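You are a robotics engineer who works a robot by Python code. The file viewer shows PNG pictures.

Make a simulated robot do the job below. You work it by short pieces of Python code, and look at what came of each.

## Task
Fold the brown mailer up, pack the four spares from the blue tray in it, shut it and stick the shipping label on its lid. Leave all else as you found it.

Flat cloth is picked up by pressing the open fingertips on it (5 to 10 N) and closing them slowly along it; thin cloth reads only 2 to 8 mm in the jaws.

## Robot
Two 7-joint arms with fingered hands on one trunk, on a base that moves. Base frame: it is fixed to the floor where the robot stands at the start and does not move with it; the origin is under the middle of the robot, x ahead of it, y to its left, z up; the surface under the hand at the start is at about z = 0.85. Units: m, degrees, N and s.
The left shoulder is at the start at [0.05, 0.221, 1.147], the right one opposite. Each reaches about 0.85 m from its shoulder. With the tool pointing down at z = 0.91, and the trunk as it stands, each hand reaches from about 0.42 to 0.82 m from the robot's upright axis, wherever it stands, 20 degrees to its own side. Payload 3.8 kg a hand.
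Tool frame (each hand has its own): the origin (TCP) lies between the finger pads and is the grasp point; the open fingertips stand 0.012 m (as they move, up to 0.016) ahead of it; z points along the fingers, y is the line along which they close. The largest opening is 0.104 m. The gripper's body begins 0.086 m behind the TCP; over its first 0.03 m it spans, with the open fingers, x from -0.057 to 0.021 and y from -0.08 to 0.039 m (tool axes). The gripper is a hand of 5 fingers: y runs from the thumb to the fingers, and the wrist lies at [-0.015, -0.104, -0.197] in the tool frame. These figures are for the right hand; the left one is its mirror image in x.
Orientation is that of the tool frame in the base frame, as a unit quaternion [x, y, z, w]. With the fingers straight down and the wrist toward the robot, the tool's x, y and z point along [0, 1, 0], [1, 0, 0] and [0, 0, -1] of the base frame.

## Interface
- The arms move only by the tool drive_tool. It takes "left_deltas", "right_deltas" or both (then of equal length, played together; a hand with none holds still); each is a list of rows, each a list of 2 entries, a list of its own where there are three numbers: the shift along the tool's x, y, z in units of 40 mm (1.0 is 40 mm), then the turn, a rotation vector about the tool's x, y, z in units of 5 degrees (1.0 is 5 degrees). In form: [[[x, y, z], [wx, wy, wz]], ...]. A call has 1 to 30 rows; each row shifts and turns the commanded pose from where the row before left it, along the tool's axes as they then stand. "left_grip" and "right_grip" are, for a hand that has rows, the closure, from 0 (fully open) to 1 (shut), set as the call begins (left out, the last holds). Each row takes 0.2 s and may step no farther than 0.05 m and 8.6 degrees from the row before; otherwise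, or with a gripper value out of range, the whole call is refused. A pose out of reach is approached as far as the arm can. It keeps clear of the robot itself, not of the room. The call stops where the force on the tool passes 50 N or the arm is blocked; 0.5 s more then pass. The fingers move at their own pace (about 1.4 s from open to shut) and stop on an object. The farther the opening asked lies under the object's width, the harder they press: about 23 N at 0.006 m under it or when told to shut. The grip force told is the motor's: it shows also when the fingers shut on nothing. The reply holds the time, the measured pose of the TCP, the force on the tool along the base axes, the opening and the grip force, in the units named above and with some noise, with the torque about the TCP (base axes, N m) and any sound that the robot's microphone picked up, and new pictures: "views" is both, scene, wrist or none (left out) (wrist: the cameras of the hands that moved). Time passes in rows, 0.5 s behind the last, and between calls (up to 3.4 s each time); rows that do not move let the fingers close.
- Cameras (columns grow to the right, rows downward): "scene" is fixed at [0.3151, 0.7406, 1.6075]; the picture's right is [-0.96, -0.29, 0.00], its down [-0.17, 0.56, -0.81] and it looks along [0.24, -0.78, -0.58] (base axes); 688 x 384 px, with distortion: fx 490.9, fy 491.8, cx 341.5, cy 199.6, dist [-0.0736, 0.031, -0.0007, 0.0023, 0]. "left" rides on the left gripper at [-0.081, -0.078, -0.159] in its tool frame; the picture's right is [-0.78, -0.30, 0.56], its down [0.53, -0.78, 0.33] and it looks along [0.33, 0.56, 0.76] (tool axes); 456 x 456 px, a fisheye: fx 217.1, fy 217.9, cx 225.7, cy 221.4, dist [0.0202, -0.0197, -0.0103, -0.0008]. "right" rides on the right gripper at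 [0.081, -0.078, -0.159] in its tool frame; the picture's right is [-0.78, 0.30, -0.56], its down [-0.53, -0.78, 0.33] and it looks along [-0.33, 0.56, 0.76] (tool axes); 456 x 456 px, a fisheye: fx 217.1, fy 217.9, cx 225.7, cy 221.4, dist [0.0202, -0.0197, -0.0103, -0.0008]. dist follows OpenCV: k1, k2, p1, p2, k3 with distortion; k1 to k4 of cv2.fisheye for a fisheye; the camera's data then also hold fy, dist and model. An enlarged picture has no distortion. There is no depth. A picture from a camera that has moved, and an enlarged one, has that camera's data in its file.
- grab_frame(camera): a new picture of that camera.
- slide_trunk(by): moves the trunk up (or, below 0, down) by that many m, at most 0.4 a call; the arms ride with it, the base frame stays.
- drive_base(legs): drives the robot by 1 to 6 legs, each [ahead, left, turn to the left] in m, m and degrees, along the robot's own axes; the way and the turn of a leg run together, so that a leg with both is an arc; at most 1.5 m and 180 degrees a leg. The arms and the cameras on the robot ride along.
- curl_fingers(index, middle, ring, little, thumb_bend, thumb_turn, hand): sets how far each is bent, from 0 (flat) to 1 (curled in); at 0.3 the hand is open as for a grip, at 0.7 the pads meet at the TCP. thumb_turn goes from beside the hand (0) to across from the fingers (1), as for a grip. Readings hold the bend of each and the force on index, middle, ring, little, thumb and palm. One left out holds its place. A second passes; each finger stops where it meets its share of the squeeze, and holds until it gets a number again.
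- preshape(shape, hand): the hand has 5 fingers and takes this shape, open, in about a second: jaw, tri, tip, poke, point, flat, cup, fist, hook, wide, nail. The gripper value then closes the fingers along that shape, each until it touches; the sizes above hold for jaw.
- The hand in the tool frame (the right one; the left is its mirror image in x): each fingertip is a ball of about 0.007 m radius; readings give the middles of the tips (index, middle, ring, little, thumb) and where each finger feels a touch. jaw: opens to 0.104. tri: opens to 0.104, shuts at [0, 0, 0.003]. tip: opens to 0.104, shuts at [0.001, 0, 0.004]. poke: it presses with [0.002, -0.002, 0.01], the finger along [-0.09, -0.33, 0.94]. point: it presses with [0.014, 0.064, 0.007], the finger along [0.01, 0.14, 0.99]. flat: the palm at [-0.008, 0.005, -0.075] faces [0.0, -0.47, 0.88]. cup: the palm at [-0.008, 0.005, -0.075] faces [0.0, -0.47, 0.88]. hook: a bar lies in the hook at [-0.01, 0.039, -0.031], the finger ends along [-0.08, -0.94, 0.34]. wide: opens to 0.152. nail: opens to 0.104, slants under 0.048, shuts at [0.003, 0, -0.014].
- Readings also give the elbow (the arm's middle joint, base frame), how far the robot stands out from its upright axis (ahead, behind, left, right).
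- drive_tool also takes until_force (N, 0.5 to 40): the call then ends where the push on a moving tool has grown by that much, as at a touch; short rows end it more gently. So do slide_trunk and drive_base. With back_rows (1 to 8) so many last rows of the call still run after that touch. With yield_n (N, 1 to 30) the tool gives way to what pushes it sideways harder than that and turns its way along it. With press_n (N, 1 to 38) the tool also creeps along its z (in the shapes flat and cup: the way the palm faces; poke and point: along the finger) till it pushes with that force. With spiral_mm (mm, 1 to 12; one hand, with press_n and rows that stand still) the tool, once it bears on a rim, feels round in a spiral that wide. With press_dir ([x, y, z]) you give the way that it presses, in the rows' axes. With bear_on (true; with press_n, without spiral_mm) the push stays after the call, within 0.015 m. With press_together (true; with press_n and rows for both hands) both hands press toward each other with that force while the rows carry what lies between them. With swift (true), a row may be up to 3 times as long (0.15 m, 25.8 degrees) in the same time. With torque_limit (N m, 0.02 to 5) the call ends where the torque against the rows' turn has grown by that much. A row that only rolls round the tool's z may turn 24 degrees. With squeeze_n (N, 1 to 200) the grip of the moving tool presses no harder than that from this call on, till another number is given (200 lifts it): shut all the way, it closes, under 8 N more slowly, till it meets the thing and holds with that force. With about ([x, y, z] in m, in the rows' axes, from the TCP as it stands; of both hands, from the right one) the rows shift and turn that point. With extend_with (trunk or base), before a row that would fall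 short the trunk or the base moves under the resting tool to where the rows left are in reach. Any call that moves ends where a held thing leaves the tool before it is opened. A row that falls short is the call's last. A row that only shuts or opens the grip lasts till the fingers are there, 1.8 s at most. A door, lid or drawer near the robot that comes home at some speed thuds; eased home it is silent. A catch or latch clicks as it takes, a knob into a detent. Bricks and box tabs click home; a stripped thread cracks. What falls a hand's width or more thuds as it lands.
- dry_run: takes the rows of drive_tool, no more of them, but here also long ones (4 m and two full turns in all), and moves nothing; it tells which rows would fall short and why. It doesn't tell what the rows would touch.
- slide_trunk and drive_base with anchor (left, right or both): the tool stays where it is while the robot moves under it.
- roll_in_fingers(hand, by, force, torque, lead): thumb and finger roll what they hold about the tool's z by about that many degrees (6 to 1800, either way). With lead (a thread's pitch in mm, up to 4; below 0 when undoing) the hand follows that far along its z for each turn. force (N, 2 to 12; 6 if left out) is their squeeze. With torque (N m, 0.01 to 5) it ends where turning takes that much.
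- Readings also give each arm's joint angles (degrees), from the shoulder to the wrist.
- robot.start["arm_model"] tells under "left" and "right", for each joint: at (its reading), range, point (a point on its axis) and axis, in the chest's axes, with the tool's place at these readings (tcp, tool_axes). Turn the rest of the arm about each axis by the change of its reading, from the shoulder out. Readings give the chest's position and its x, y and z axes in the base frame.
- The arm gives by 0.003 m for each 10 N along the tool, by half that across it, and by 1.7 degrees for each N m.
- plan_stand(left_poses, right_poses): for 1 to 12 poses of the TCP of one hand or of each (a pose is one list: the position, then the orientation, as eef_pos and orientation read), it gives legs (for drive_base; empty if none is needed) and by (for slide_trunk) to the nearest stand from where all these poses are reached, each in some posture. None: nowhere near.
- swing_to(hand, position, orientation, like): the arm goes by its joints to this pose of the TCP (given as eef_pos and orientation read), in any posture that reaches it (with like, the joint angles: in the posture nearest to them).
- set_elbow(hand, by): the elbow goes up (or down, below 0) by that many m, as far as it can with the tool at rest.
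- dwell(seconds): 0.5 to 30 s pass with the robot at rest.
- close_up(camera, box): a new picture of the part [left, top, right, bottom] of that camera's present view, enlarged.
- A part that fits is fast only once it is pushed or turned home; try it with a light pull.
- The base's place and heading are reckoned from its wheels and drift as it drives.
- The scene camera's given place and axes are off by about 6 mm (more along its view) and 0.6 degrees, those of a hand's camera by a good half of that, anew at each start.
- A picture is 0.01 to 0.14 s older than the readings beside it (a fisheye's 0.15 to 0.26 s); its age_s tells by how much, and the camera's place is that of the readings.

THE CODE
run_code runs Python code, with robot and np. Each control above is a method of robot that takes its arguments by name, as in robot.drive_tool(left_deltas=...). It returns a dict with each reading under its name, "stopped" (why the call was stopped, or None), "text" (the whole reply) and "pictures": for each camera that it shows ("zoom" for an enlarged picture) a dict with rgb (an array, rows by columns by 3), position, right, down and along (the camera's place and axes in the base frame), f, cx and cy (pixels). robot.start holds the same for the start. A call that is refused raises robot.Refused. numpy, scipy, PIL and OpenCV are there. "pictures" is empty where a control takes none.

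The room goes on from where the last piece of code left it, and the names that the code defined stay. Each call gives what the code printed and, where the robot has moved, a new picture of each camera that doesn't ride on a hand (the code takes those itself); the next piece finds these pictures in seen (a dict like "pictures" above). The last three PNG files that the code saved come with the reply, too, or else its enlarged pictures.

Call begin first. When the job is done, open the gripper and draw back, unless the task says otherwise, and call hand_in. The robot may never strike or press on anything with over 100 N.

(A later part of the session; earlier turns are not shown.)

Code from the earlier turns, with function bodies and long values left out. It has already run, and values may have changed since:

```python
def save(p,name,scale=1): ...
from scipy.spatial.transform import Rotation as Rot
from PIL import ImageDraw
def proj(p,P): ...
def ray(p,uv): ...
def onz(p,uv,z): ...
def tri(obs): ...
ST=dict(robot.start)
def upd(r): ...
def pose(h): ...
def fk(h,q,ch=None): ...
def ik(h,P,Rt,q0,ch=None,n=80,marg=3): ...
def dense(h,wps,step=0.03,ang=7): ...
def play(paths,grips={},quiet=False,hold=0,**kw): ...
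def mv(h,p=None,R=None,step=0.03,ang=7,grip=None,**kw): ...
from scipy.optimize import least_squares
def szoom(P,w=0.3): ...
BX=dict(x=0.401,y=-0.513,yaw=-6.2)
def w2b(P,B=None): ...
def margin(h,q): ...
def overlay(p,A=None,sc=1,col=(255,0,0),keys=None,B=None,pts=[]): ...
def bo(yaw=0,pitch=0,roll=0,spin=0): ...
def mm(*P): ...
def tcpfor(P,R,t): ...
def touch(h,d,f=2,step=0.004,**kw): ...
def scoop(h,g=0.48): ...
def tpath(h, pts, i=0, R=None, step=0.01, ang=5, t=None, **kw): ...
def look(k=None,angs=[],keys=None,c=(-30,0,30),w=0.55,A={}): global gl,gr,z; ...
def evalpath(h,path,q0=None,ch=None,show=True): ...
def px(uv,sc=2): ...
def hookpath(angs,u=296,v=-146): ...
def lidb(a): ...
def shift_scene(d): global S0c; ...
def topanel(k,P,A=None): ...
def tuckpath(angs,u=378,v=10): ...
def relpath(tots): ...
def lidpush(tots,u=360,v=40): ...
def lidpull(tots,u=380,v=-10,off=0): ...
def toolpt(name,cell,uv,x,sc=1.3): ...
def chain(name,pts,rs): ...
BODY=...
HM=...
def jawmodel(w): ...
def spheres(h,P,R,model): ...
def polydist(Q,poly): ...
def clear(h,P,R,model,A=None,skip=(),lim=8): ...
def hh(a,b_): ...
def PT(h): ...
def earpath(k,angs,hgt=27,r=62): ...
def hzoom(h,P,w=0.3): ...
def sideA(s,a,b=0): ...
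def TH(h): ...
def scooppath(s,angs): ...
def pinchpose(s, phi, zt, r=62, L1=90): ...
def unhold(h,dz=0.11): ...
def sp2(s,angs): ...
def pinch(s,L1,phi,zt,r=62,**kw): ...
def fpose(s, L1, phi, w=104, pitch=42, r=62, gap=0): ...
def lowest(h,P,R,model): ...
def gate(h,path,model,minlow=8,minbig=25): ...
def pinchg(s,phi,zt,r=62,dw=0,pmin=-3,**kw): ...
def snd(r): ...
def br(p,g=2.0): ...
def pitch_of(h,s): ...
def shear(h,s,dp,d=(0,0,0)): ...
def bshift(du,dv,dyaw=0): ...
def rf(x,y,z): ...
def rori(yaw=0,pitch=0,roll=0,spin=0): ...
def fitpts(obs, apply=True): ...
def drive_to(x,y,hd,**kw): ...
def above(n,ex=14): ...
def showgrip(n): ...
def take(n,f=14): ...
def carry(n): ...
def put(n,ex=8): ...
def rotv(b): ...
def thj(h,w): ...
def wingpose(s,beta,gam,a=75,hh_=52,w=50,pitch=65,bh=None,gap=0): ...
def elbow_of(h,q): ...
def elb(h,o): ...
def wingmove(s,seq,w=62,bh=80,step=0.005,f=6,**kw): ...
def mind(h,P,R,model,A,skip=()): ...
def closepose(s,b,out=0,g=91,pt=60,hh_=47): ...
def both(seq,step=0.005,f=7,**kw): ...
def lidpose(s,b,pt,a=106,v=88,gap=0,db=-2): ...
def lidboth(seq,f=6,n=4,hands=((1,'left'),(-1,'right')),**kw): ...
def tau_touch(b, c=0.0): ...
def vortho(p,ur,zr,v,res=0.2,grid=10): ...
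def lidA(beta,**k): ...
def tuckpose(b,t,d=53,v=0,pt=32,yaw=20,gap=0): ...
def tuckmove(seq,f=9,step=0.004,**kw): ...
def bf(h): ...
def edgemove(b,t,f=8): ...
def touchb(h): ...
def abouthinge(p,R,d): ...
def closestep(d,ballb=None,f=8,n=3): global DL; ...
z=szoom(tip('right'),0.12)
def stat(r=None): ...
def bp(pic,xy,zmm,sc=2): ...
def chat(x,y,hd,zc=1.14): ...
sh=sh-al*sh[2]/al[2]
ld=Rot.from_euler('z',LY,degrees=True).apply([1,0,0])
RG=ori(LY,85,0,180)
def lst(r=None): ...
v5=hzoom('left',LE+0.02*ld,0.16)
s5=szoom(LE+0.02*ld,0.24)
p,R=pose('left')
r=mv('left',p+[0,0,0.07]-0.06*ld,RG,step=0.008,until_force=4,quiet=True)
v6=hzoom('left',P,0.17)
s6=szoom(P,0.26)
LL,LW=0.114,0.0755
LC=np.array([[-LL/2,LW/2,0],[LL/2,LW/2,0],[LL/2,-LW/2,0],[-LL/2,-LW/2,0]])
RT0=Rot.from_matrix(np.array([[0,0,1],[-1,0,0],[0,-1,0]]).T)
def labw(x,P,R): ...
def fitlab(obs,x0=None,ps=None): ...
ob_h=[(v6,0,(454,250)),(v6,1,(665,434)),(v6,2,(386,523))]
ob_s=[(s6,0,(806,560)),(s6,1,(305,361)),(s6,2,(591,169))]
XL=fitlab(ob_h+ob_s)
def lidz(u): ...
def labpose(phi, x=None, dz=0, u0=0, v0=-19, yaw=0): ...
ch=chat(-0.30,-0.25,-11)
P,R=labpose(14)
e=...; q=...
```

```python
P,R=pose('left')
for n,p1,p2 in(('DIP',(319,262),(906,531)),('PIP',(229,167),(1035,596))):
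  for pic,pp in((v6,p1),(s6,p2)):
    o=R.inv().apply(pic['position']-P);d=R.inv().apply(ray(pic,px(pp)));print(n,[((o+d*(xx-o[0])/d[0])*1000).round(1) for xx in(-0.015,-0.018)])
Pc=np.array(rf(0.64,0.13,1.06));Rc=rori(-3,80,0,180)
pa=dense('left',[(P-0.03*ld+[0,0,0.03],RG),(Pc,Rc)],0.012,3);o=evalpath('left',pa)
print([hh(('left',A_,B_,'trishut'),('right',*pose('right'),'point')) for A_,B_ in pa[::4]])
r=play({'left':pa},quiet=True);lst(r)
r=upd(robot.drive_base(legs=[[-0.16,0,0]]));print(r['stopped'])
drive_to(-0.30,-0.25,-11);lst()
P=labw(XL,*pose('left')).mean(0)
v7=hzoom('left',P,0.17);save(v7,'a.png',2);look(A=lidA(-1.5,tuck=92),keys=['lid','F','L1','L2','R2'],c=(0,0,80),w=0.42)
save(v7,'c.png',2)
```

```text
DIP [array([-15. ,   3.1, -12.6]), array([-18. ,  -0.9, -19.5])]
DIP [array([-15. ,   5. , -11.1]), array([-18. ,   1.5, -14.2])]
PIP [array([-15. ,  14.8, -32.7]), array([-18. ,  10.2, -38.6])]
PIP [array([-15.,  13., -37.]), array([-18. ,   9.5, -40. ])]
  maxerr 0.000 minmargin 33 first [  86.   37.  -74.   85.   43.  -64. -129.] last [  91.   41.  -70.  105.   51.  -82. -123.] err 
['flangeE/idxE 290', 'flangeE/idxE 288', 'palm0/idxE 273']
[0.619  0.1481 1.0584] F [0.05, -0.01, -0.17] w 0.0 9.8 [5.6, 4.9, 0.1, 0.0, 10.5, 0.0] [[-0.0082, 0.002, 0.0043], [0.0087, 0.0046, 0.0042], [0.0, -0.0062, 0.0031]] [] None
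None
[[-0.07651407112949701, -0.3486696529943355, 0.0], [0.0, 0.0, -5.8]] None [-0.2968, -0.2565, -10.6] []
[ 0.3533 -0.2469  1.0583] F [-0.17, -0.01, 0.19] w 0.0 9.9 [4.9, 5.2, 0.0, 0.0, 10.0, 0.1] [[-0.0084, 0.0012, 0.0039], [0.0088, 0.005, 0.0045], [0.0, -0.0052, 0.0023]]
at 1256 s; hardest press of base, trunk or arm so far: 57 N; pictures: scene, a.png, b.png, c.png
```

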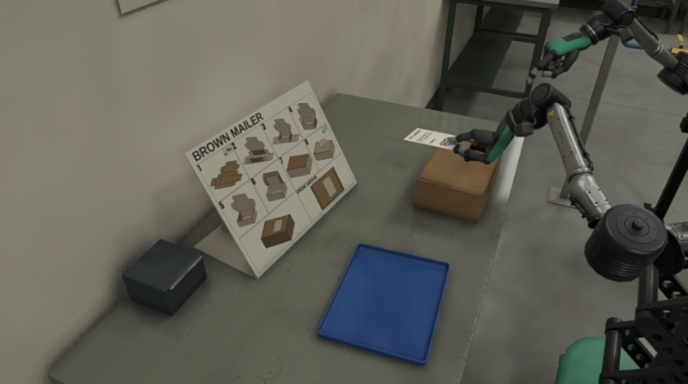

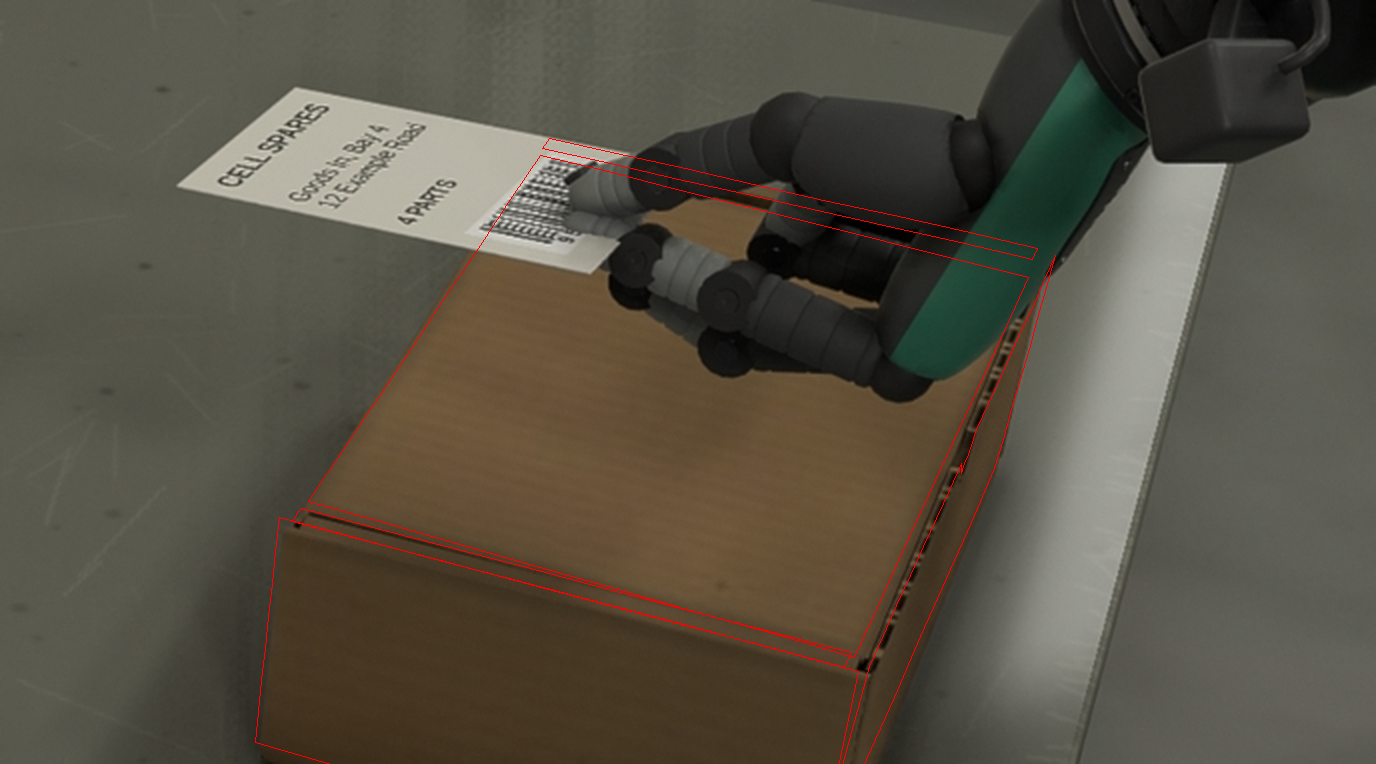

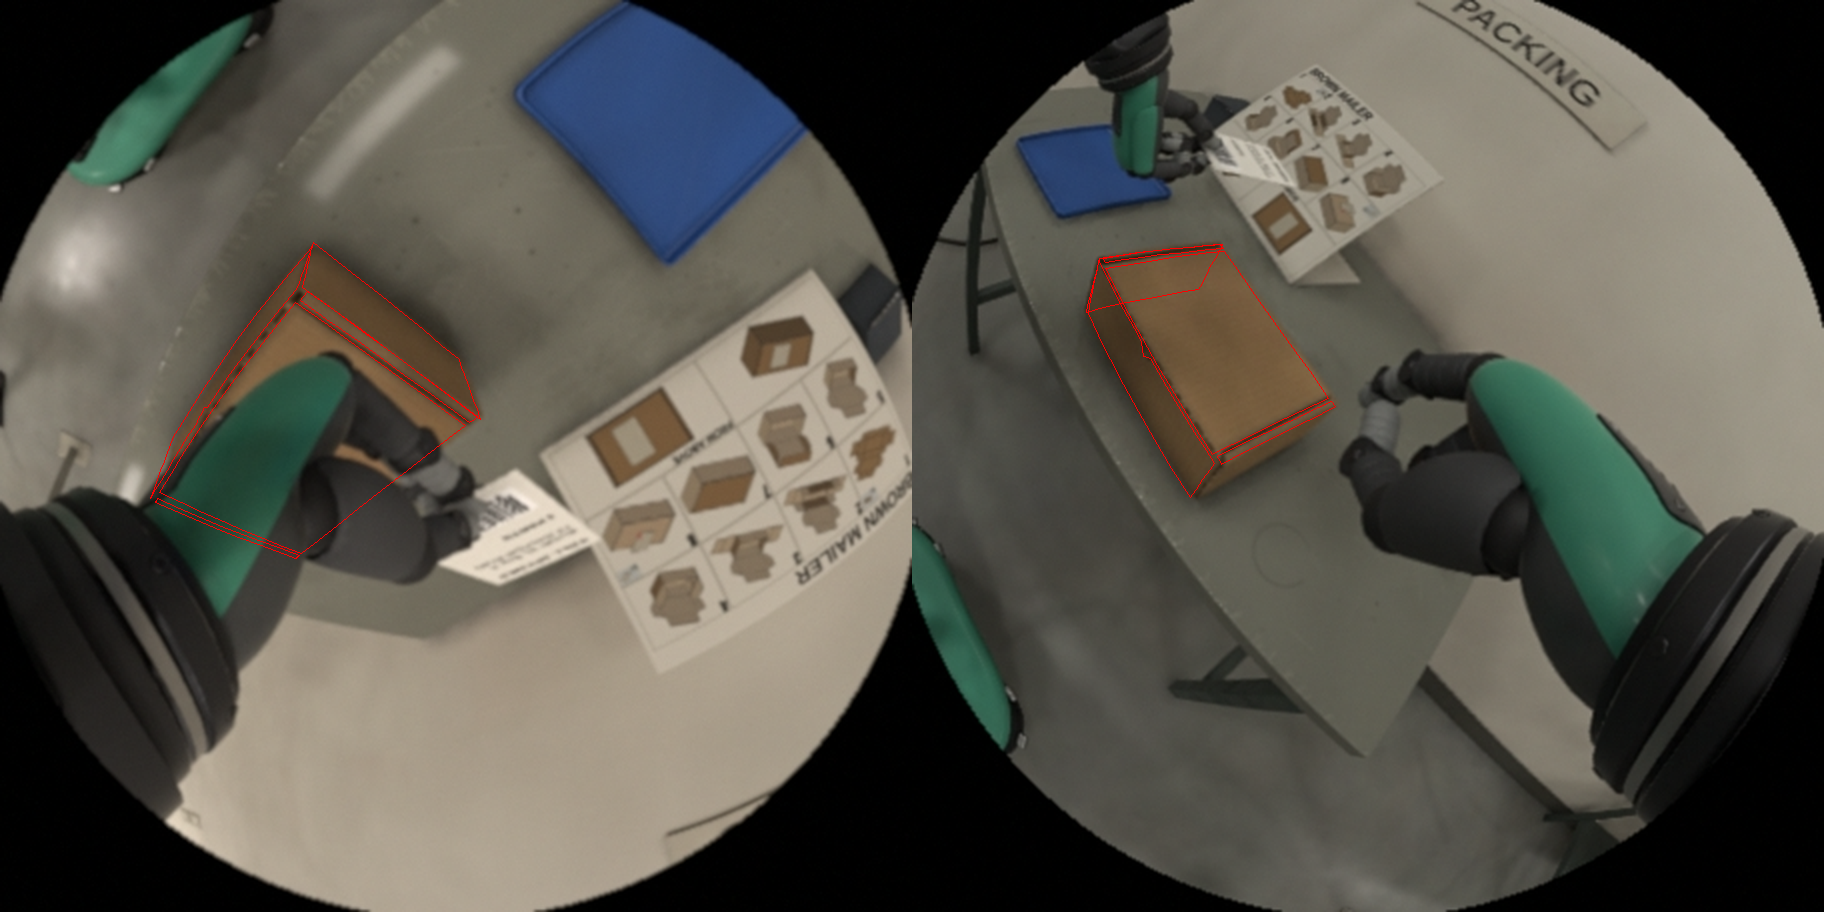

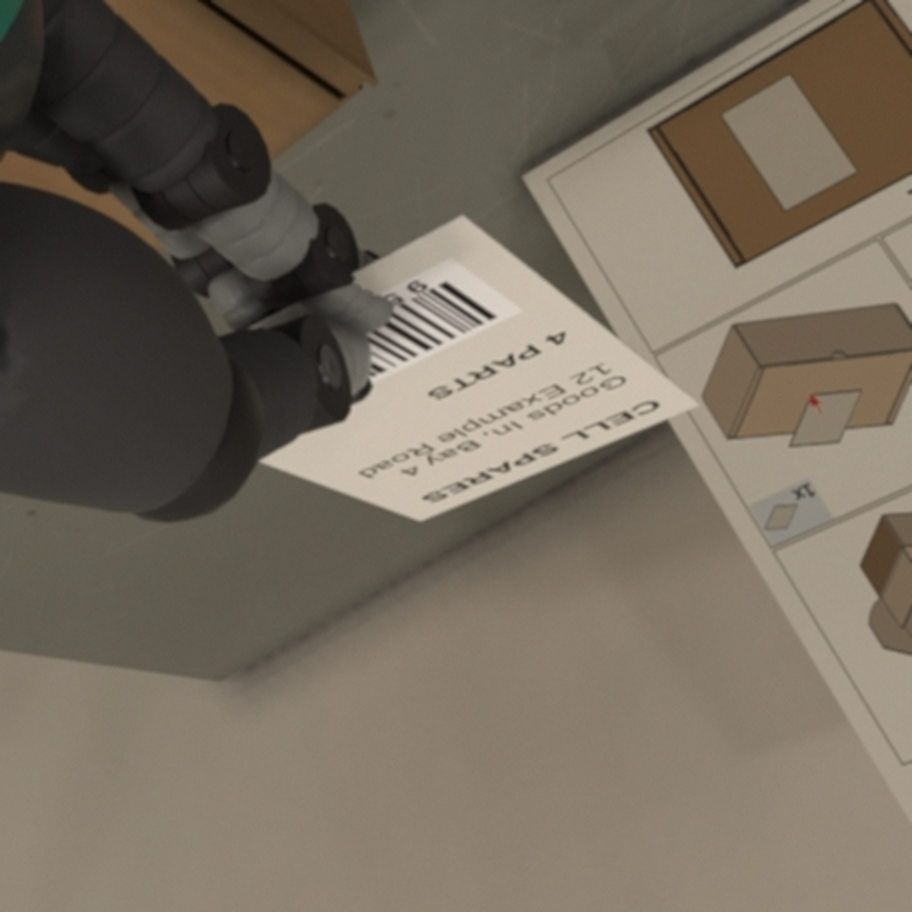

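```python
shift_scene(-sh)
z_=dict(z);z_['position']=np.array(z['position'])-sh
ob_h=[(v7,0,(463,215)),(v7,1,(698,403)),(v7,2,(420,521))];ob_s=[(z_,0,(592,273)),(z_,1,(178,186)),(z_,2,(295,87))]
x1=fitlab(ob_h,XL);fitlab(ob_s,XL);x2=fitlab(ob_h+ob_s,XL)
rz=hzoom('right',mm(0,0,70),0.36);lz=hzoom('left',mm(0,100,70),0.26)
A=lidA(-1.5,tuck=92)
overlay(rz,A,sc=2,keys=['lid','L1','R1','L2','R2']).save('a.png');overlay(lz,A,sc=2,keys=['lid','L1','R1','L2','R2']).save('b.png')
```

```text
pos mm [ 1.7 -8.4 48.4] roll,pitch,yaw [ 3.6 -6.4 -0.5] res [ 0.  0.  0.  0. -0. -0.]
pos mm [ 4.7 -7.3 48.3] roll,pitch,yaw [ 4.  -6.2 -0.4] res [ 0.  0. -0.  0.  0. -0.]
pos mm [ 1.3 -9.  46.8] roll,pitch,yaw [ 3.9 -6.2 -0.5] res [ 0.   0.2  0.2  0.1 -0.2 -0.1  0.2  0.2 -0.2  0.1  0.  -0.1]
at 1256 s; hardest press of base, trunk or arm so far: 57 N; pictures: a.png, b.png
```

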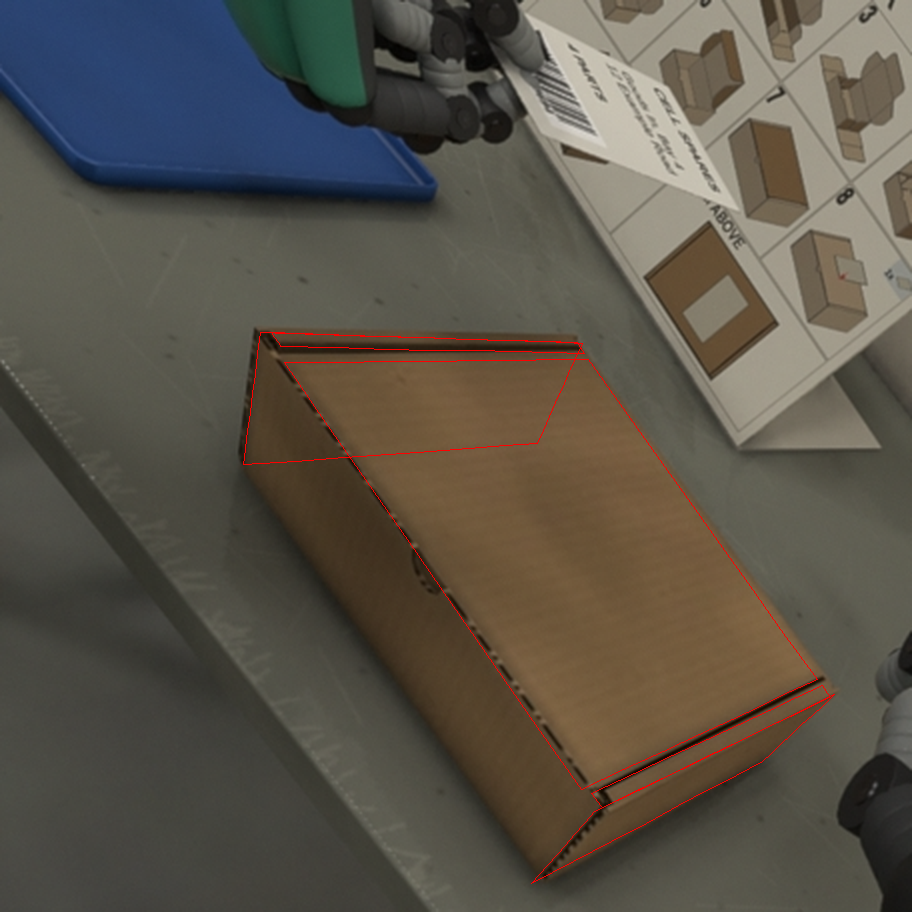

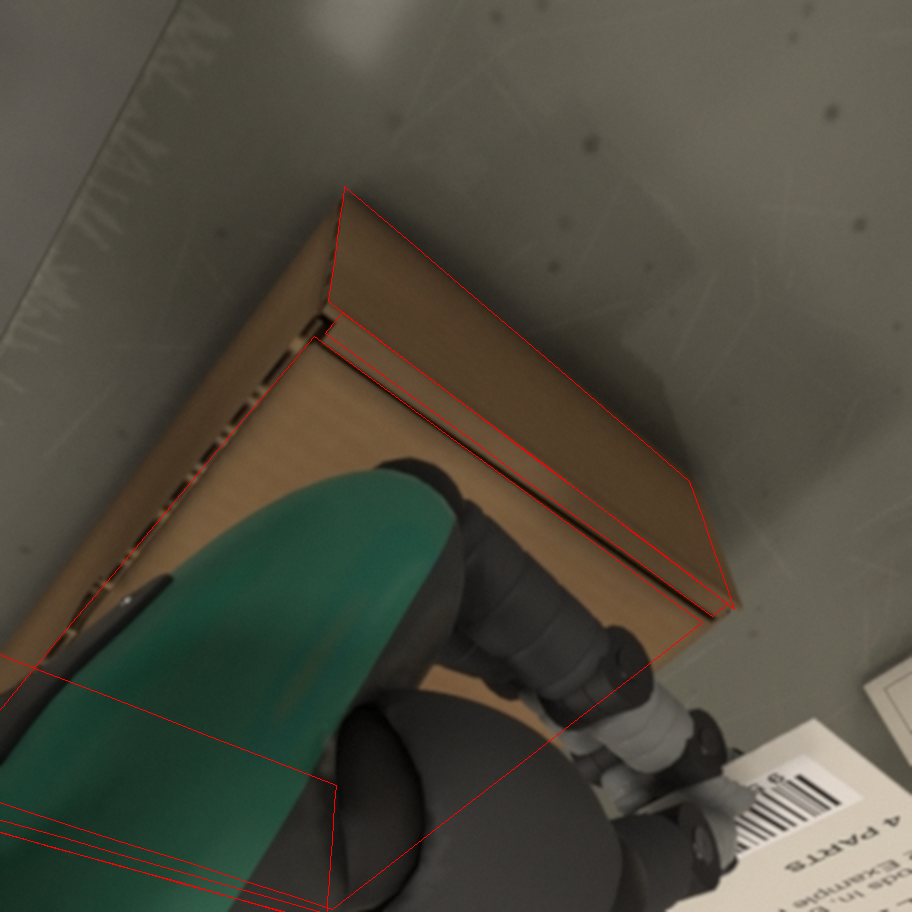

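```python
XL=x1;P,R=pose('left')
for n,p1,p2 in(('midPIP',(727,352),(427,134)),('midDIP',(632,287),(497,124)),('MCP',(900,375),(310,90))):
    X,e=tri([(z_,px(p1)),(rz,px(p2))]);print(n,(R.inv().apply(X-P)*1000).round(1),e)
print('label near right / far right in right cam',(proj(rz,labw(XL,P,R))*2).round())
for phi in (10,12,14,16):
    Pp,Rp=labpose(phi);print(phi,(w2b(Pp)*1000).round(),clear('left',Pp,Rp,'trishut',lidA(-1.5,tuck=92),lim=15))
Ph,Rh=labpose(15,dz=25)
pa=dense('left',[(Ph+[0,0,0.04],Rh),(Ph,Rh)],0.015,4);evalpath('left',pa)
RRp=bo(62,5);PRp=tcpfor(mm(48,-50,165),RRp,PT('right'))
pb=dense('right',[(PRp+[0,0,0.03],RRp),(PRp,RRp)],0.02,4);evalpath('right',pb)
n=max(len(pa),len(pb));print(len(pa),len(pb),[hh(('left',*pa[min(i,len(pa)-1)],'trishut'),('right',*pb[min(i,len(pb)-1)],'point')) for i in range(0,n+2,2)])
Pf=tcpfor(mm(48,-19,92),RRp,PT('right'));evalpath('right',pb+[(Pf,RRp)]);print(hh(('left',*labpose(15),'trishut'),('right',Pf,RRp,'point')),clear('right',Pf,RRp,'point',lidA(-1.5,tuck=92),lim=30))
n_,X_,r_=spheres('right',Pf,RRp,'point');print([(a1,b1.round()) for a1,b1 in zip(n_,X_) if a1 in('thumbE','camE','flangeE')])
```

```text
midPIP [  8.9  36.5 -26.5] [0.0017, 0.0017]
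midDIP [ 8.2 20.4 -2.1] [0.0012, 0.0012]
MCP [ 11.3  38.8 -70.7] [0.0019, 0.0019]
label near right / far right in right cam [[453. -25.]
 [671.  87.]
 [743. 211.]
 [542. 131.]]
10 [-48. -18.  99.] ['F-idx1 -11', 'lid-mid1 -6', 'tuck-mid1 -6']
12 [-47. -18. 102.] ['F-mid1 -6', 'lid-mid1 -1', 'tuck-mid1 -1']
14 [-47. -18. 106.] ['F-mid1 -2', 'lid-mid1 4', 'tuck-mid1 3']
16 [-46. -18. 110.] ['F-mid1 3', 'lid-mid1 8', 'tuck-mid1 8']
  maxerr 0.000 minmargin 21 first [  91.   39.  -70.  104.   51.  -84. -122.] last [  89.   14.  -76.   92.   50.  -91. -105.] err 
  maxerr 0.000 minmargin 30 first [ 73.  63. -35. 114.  83. -77.  11.] last [ 87.  22. -48.  51.  85. -79. -42.] err 
15 13 ['palm0/idxE 228', 'lit1/idxE 181', 'lit1/idxE 136', 'lit2/idxE 105', 'midE/idxE 89', 'thumbE/idxE 82', 'thumbE/thumbE 79', 'thumbE/idxE 83', 'thumbE/idxE 83']
  maxerr 0.000 minmargin 30 first [ 73.  63. -35. 114.  83. -77.  11.] last [ 80.  20. -50.  53.  83. -72. -42.] err 
midE/thumb2 58 ['B-idxE 24', 'lid-idxE 2']
[('flangeE', array([ -13., -194.,  274.])), ('camE', array([ -84., -123.,  238.])), ('thumbE', array([ 28., -47., 115.]))]
at 1256 s; hardest press of base, trunk or arm so far: 57 N; pictures: none, as the robot has not moved
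```

```python
Ph,Rh=labpose(17,dz=18)
pa=dense('left',[(Ph+[0,0,0.04],Rh),(Ph,Rh)],0.015,4)
r=play({'left':pa,'right':pb},quiet=True);print(r['stopped'])
r=play({'left':[]},hold=3,quiet=True,squeeze_n=6);lst(r)
def labview():
    global vl,vr,vs
    C=labw(XL,*pose('left'));c=C.mean(0)
    vl=hzoom('left',c,0.19);vr=hzoom('right',c,0.26);vs=szoom(mm(0,-10,90),0.36)
    tgt=np.array([mm(u,v-19,lidz(u)) for u,v in((-57,37.7),(57,37.7),(57,-37.7),(-57,-37.7))])
    for p,n in((vl,'a.png'),(vr,'b.png'),(vs,'c.png')):
        im=overlay(p,lidA(-1.5,tuck=92),sc=2,keys=['lid']);d=ImageDraw.Draw(im)
        for Q,col in((C,(0,255,0)),(tgt,(0,160,255))):
            uv=(proj(p,Q)+.5)*2-.5;d.line([tuple(x) for x in uv]+[tuple(uv[0])],fill=col)
        im.save(n)
labview()
```

```text
None
[ 0.2835 -0.3917  0.9809] F [0.21, -0.1, -0.18] w 0.0 5.8 [3.3, 3.2, 0.0, 0.0, 6.5, 0.1] [[-0.0084, 0.0034, 0.0039], [0.0093, 0.0064, 0.0042], [0.0003, -0.0054, 0.0034]] [] None
at 1261 s; hardest press of base, trunk or arm so far: 57 N; pictures: scene, a.png, b.png, c.png
```

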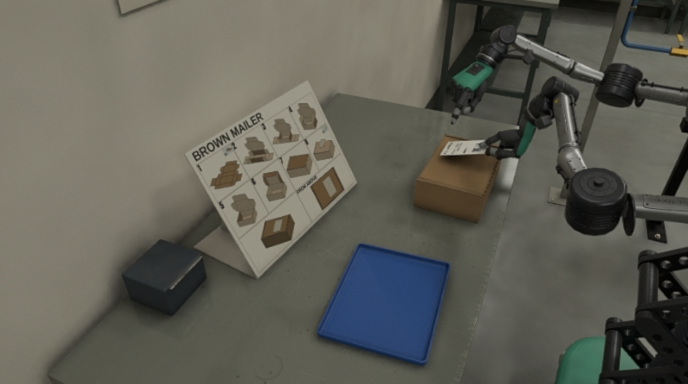

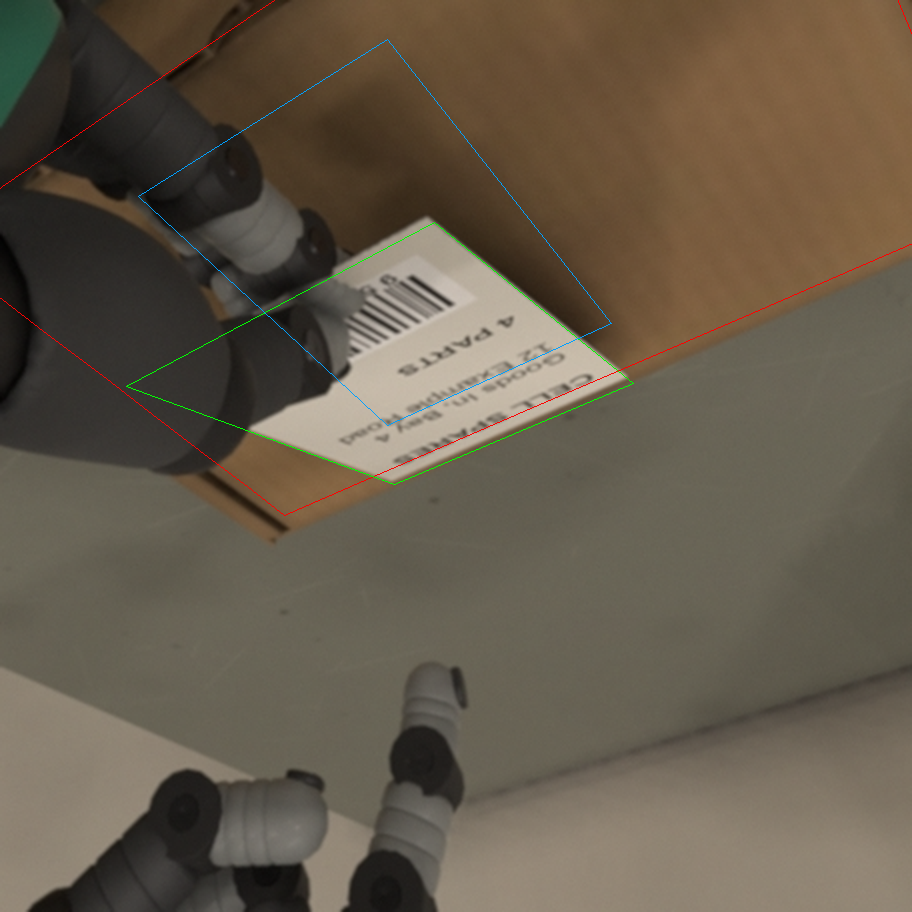

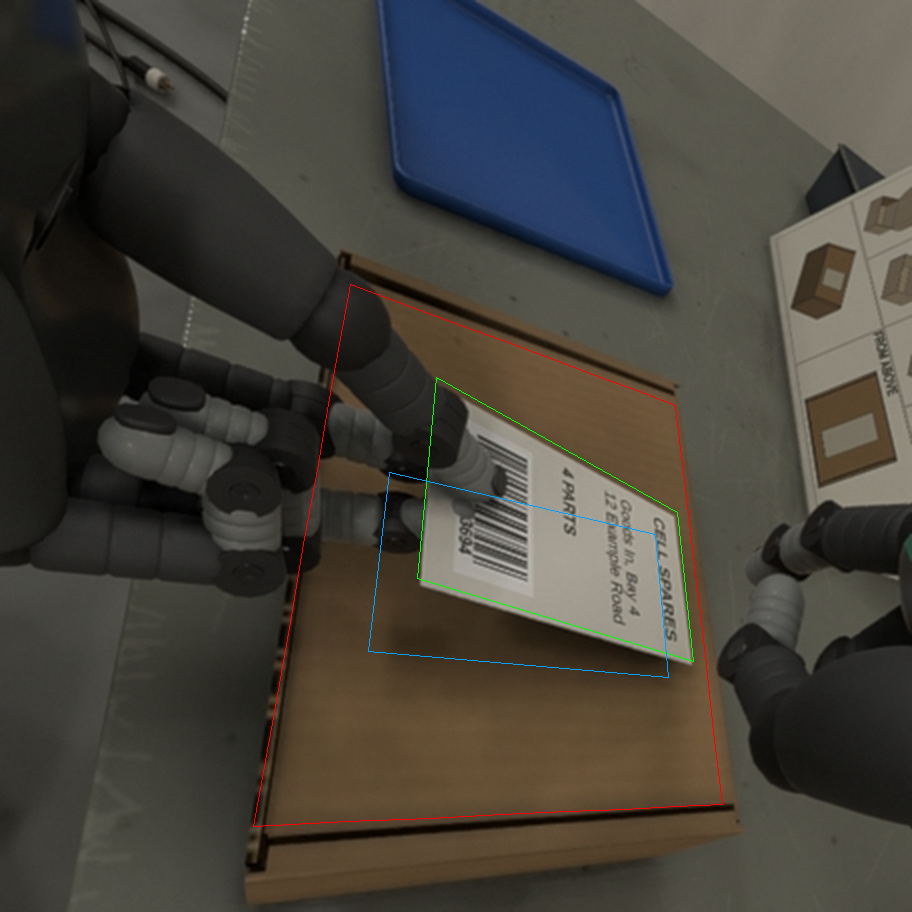

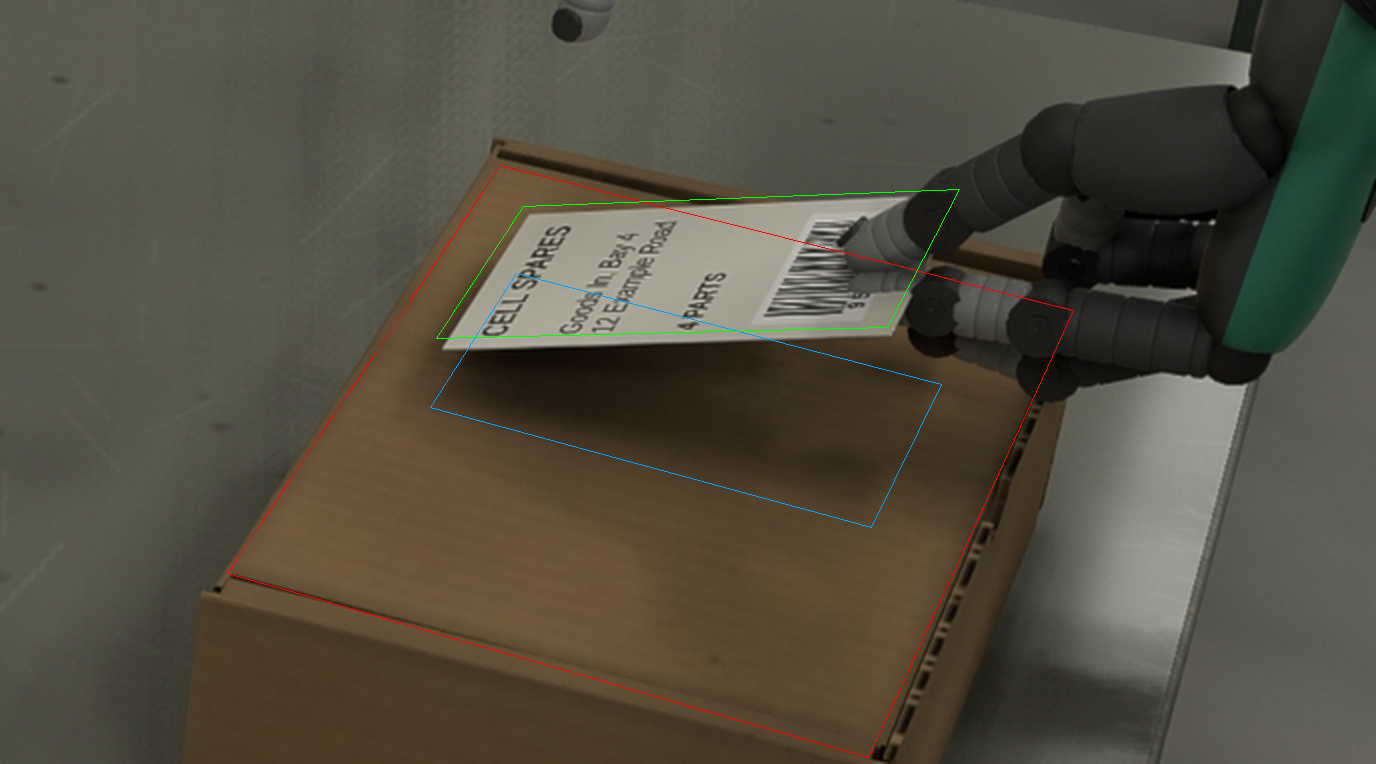

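```python
cb=np.array([w2b(onz(vr,px(p),0.9335))*1000 for p in((679,385),(740,832),(245,880),(341,252))]);print(cb.round(1),cb.mean(0))
print('yaw from back/front',np.degrees(np.arctan2(-(cb[0,0]-cb[1,0]),cb[0,1]-cb[1,1])),np.degrees(np.arctan2(-(cb[3,0]-cb[2,0]),cb[3,1]-cb[2,1])),'sides',np.degrees(np.arctan2(cb[0,1]-cb[3,1],cb[0,0]-cb[3,0])),np.degrees(np.arctan2(cb[1,1]-cb[2,1],cb[1,0]-cb[2,0])))
cs_=np.array([w2b(onz(vs,px(p),0.9335))*1000 for p in((201,591),(494,138))]);print('scene',cs_.round(1))
ob_l=[(vl,0,(427,215)),(vl,1,(628,378)),(vl,2,(390,481))];ob_r=[(vr,3,(420,583)),(vr,2,(692,664)),(vr,1,(679,513))];ob_s=[(vs,0,(891,335)),(vs,1,(442,349)),(vs,2,(528,213))]
fitlab(ob_l,XL);fitlab(ob_r,XL);fitlab(ob_s,XL);x3=fitlab(ob_l+ob_r,XL);x4=fitlab(ob_l+ob_r+ob_s,XL)
print((w2b(labw(x4,*pose('left')))*1000).round(1))
```

```text
[[  81.2  128.4   83.5]
 [  84.8 -124.9   83.5]
 [ -79.2 -127.9   83.5]
 [ -84.4  123.4   83.5]] [ 0.6025 -0.261  83.5   ]
yaw from back/front 0.8020395065467744 1.1889366950418159 sides 1.7127798821158595 1.0502949616061672
scene [[  81.1  125.4   83.5]
 [  84.1 -124.8   83.5]]
pos mm [ 2.2 -7.  47.4] roll,pitch,yaw [ 3.1 -6.3 -0.5] res [ 0. -0.  0. -0.  0.  0.]
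pos mm [ 3.  -9.2 48.4] roll,pitch,yaw [ 5.1 -5.5  0. ] res [ 0.  0. -0.  0.  0. -0.]
pos mm [ 3.9 -5.  48.9] roll,pitch,yaw [ 2.7 -5.9 -0.5] res [-0. -0. -0.  0. -0.  0.]
pos mm [ 2.3 -7.  49.3] roll,pitch,yaw [ 3.1 -6.6 -0.3] res [ 0.4  0.5  0.5  0.3  0.7  0.3 -0.6  0.3  0.3 -0.2 -1.1  0.9]
pos mm [ 2.3 -6.7 48.8] roll,pitch,yaw [ 2.8 -6.2 -0.2] res [ 0.   0.1  0.2 -0.4  0.6 -0.1 -1.1 -0.  -0.3 -0.3 -1.9  0.9 -0.4 -0.6 -0.8 -0.8 -1.1 -0.7]
[[-51.9  17.8 134.3]
 [ 57.2  18.2 101. ]
 [ 57.7 -57.3 101.7]
 [-51.4 -57.7 134.9]]
at 1261 s; hardest press of base, trunk or arm so far: 57 N; pictures: none, as the robot has not moved
```

```python
c=mm(0.6,-0.3,0);BX.update(x=c[0],y=c[1],yaw=BX['yaw']+1.0);XL=x4
Ph,Rh=labpose(17,dz=3.5,v0=-19.6)
r=mv('left',Ph,Rh,step=0.004,ang=2,until_force=2,quiet=True);lst(r);print((w2b(labw(XL,*pose('left')))*1000).round(1))
labview()
```

```text
[ 0.2846 -0.391   0.965 ] F [-0.31, -0.26, 0.03] w 0.0 5.9 [3.4, 3.2, 0.0, 0.0, 6.5, 0.1] [[-0.0084, 0.0034, 0.0039], [0.0093, 0.0064, 0.0042], [0.0003, -0.0054, 0.0034]] [] None
[[-51.5  19.7 118.6]
 [ 57.5  19.4  85. ]
 [ 57.3 -56.1  85.3]
 [-51.6 -55.8 118.8]]
at 1263 s; hardest press of base, trunk or arm so far: 57 N; pictures: scene, a.png, b.png, c.png
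```

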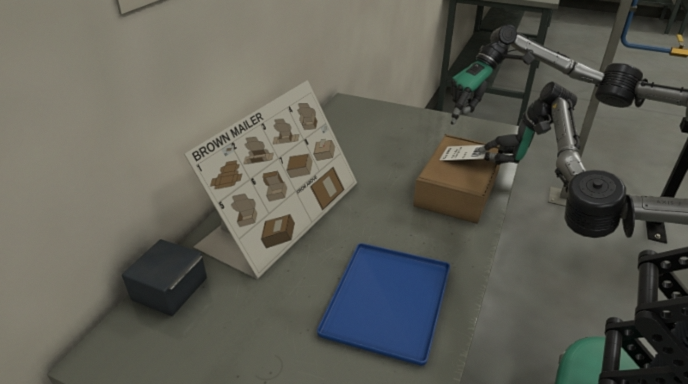

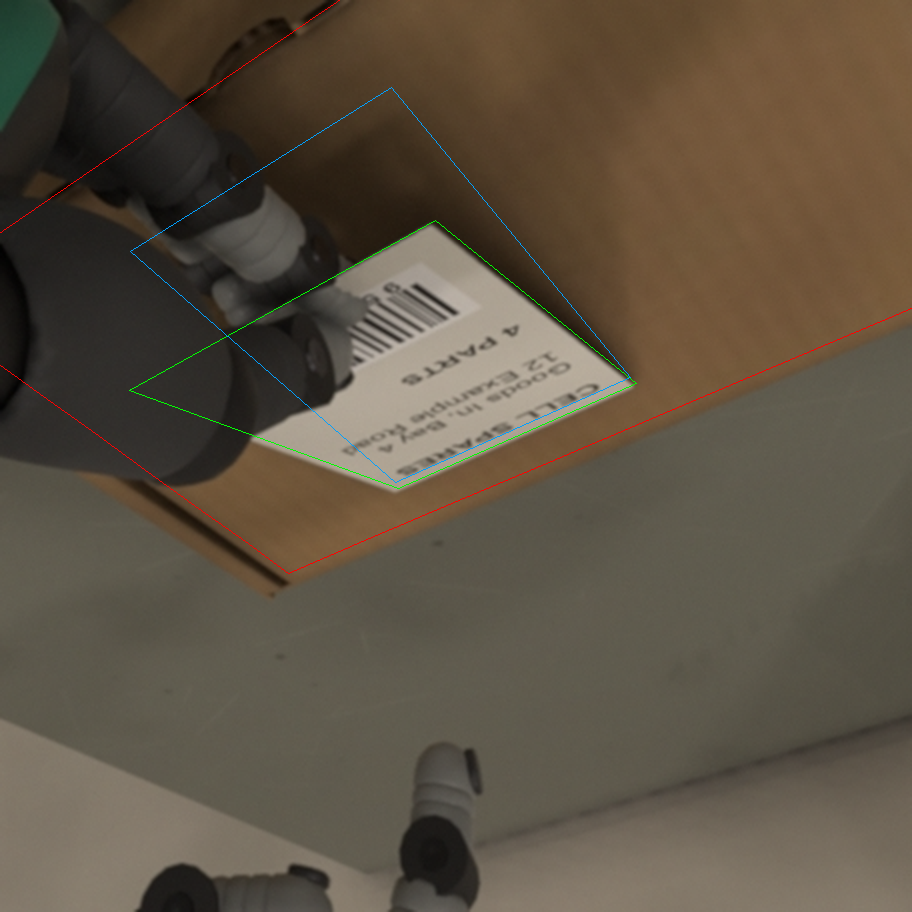

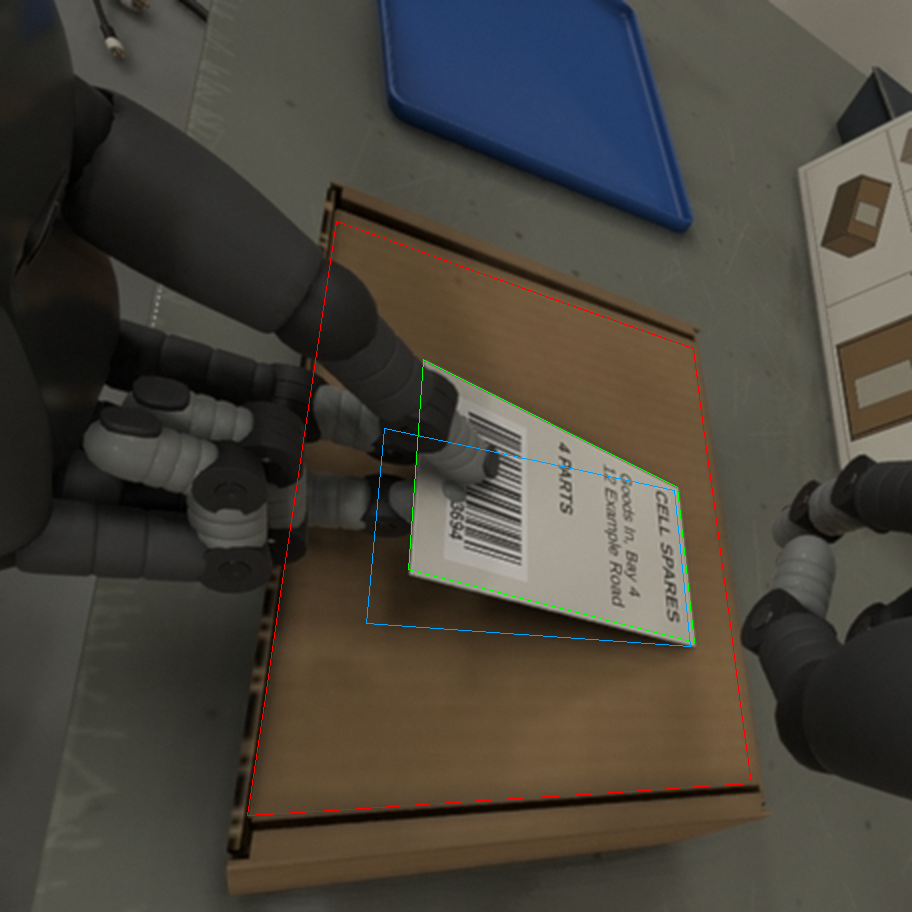

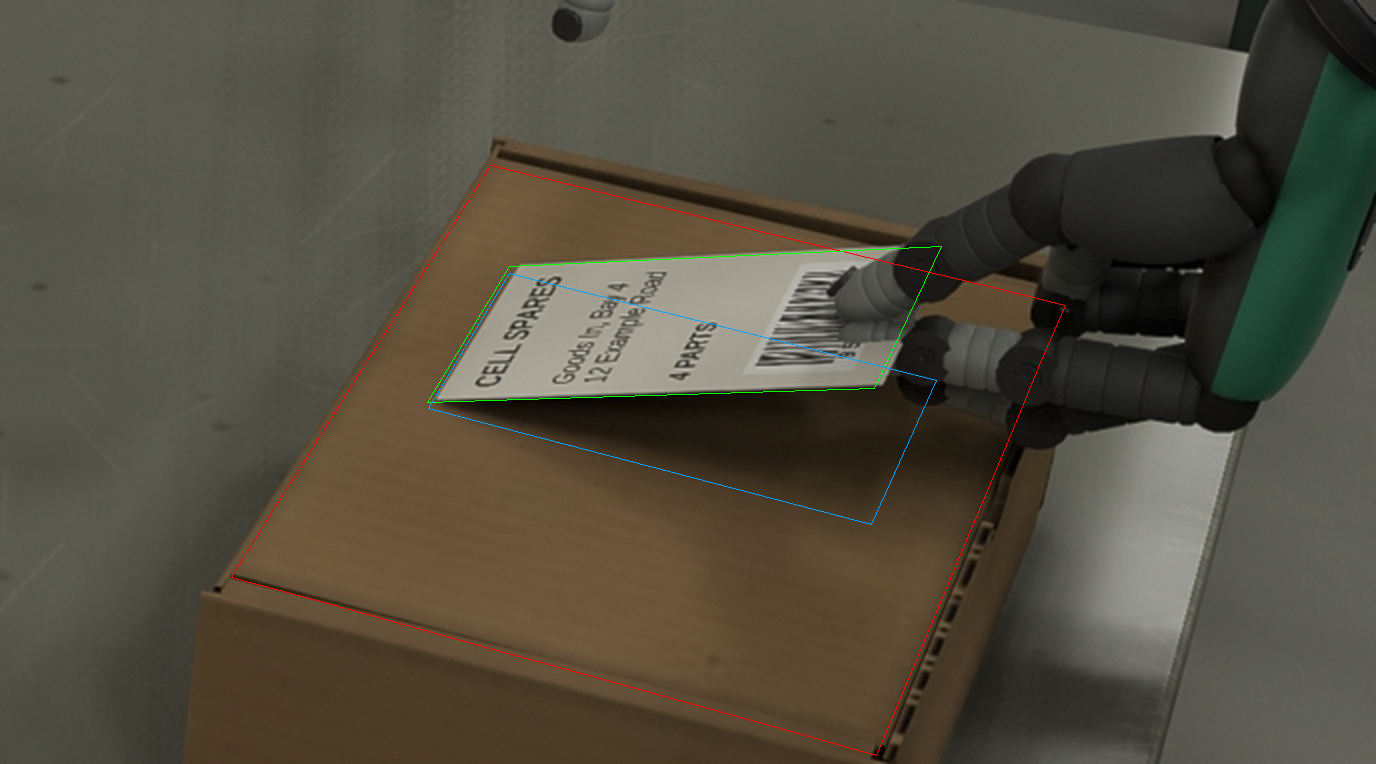

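```python
for phi in (17,14.5):
    Ph,Rh=labpose(phi,dz=0.3,v0=-20.3);r=mv('left',Ph,Rh,step=0.0015,ang=1,until_force=1.5,quiet=True);lst(r)
print((w2b(labw(XL,*pose('left')))*1000).round(1))
tpath('right',[mm(48,-21,125),mm(48,-20,100)],0,RRp,step=0.01,quiet=True,t=PT('right'),until_force=3)
r=touch('right',[0,0,-0.010],1.5,step=0.002,quiet=True);upd(robot.dwell(seconds=0.5));stat(r)
labview()
```

```text
[ 0.2817 -0.3937  0.9644] F [-0.14, -0.06, 0.02] w 0.0 6.0 [3.4, 3.1, 0.0, 0.0, 6.5, 0.0] [[-0.0084, 0.0034, 0.0039], [0.0093, 0.0064, 0.0042], [0.0003, -0.0054, 0.0034]] [] None
t=1266 | L p=[0.2827, -0.3924, 0.9615] F=[0.8, -0.3, 0.1] w=0.0 ff=[3.3, 4.8, 0.0, 0.1, 6.7, 0.0] touch=[(0, [-0.0083, -0.001, 0.0031]), (1, [0.0085, -0.0005, 0.0028]), (4, [0.0005, -0.0014, 0.0031])] || hardest press of base, trunk or arm so far: 57 N / stops so far: 2 / stopped in row 4 (left hand): the force on the tool changed by as much as was asked; the commanded pose now lies on the row's line, as far along as the tool got
[ 0.2824 -0.3924  0.9618] F [0.26, 0.02, 1.86] w 0.0 5.8 [3.3, 5.0, 0.1, 0.1, 6.8, 0.0] [[-0.0084, 0.0034, 0.0039], [0.0081, 0.0049, 0.0041], [0.0003, -0.0054, 0.0034]] [] stopped in row 4 (left hand): the force on the tool changed by as much as was asked; the commanded pose now lies on the row's line, as far along as the tool got
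[[-53.8  18.  115.3]
 [ 56.3  18.5  85.8]
 [ 56.6 -57.   85.6]
 [-53.5 -57.5 115.1]]
t=1272 | R p=[0.3489, -0.4651, 0.9362] F=[0.1, -0.2, 0.7] w=0.096 ff=[0.4, 0.0, 0.0, 0.0, 0.0, 0.0] touch=[(0, [0.0149, 0.061, 0.0059])] || hardest press of base, trunk or arm so far: 57 N / stops so far: 2 / stopped in row 5 (right hand): the force on the tool changed by as much as was asked; the commanded pose now lies on the row's line, as far along as the tool got
R [ 48.2 -19.8  92.6] [-0.2 -0.1  0.9] [1.2, 0.0, 0.0, 0.0, 0.1, 0.0] [(0, array([ 46.7, -19.5,  87. ]))] | L [-0.   0.1  1. ] [2.3, 5.2, 0.1, 0.0, 5.8, 0.1] []
at 1272 s; hardest press of base, trunk or arm so far: 57 N; pictures: scene, a.png, b.png, c.png
```

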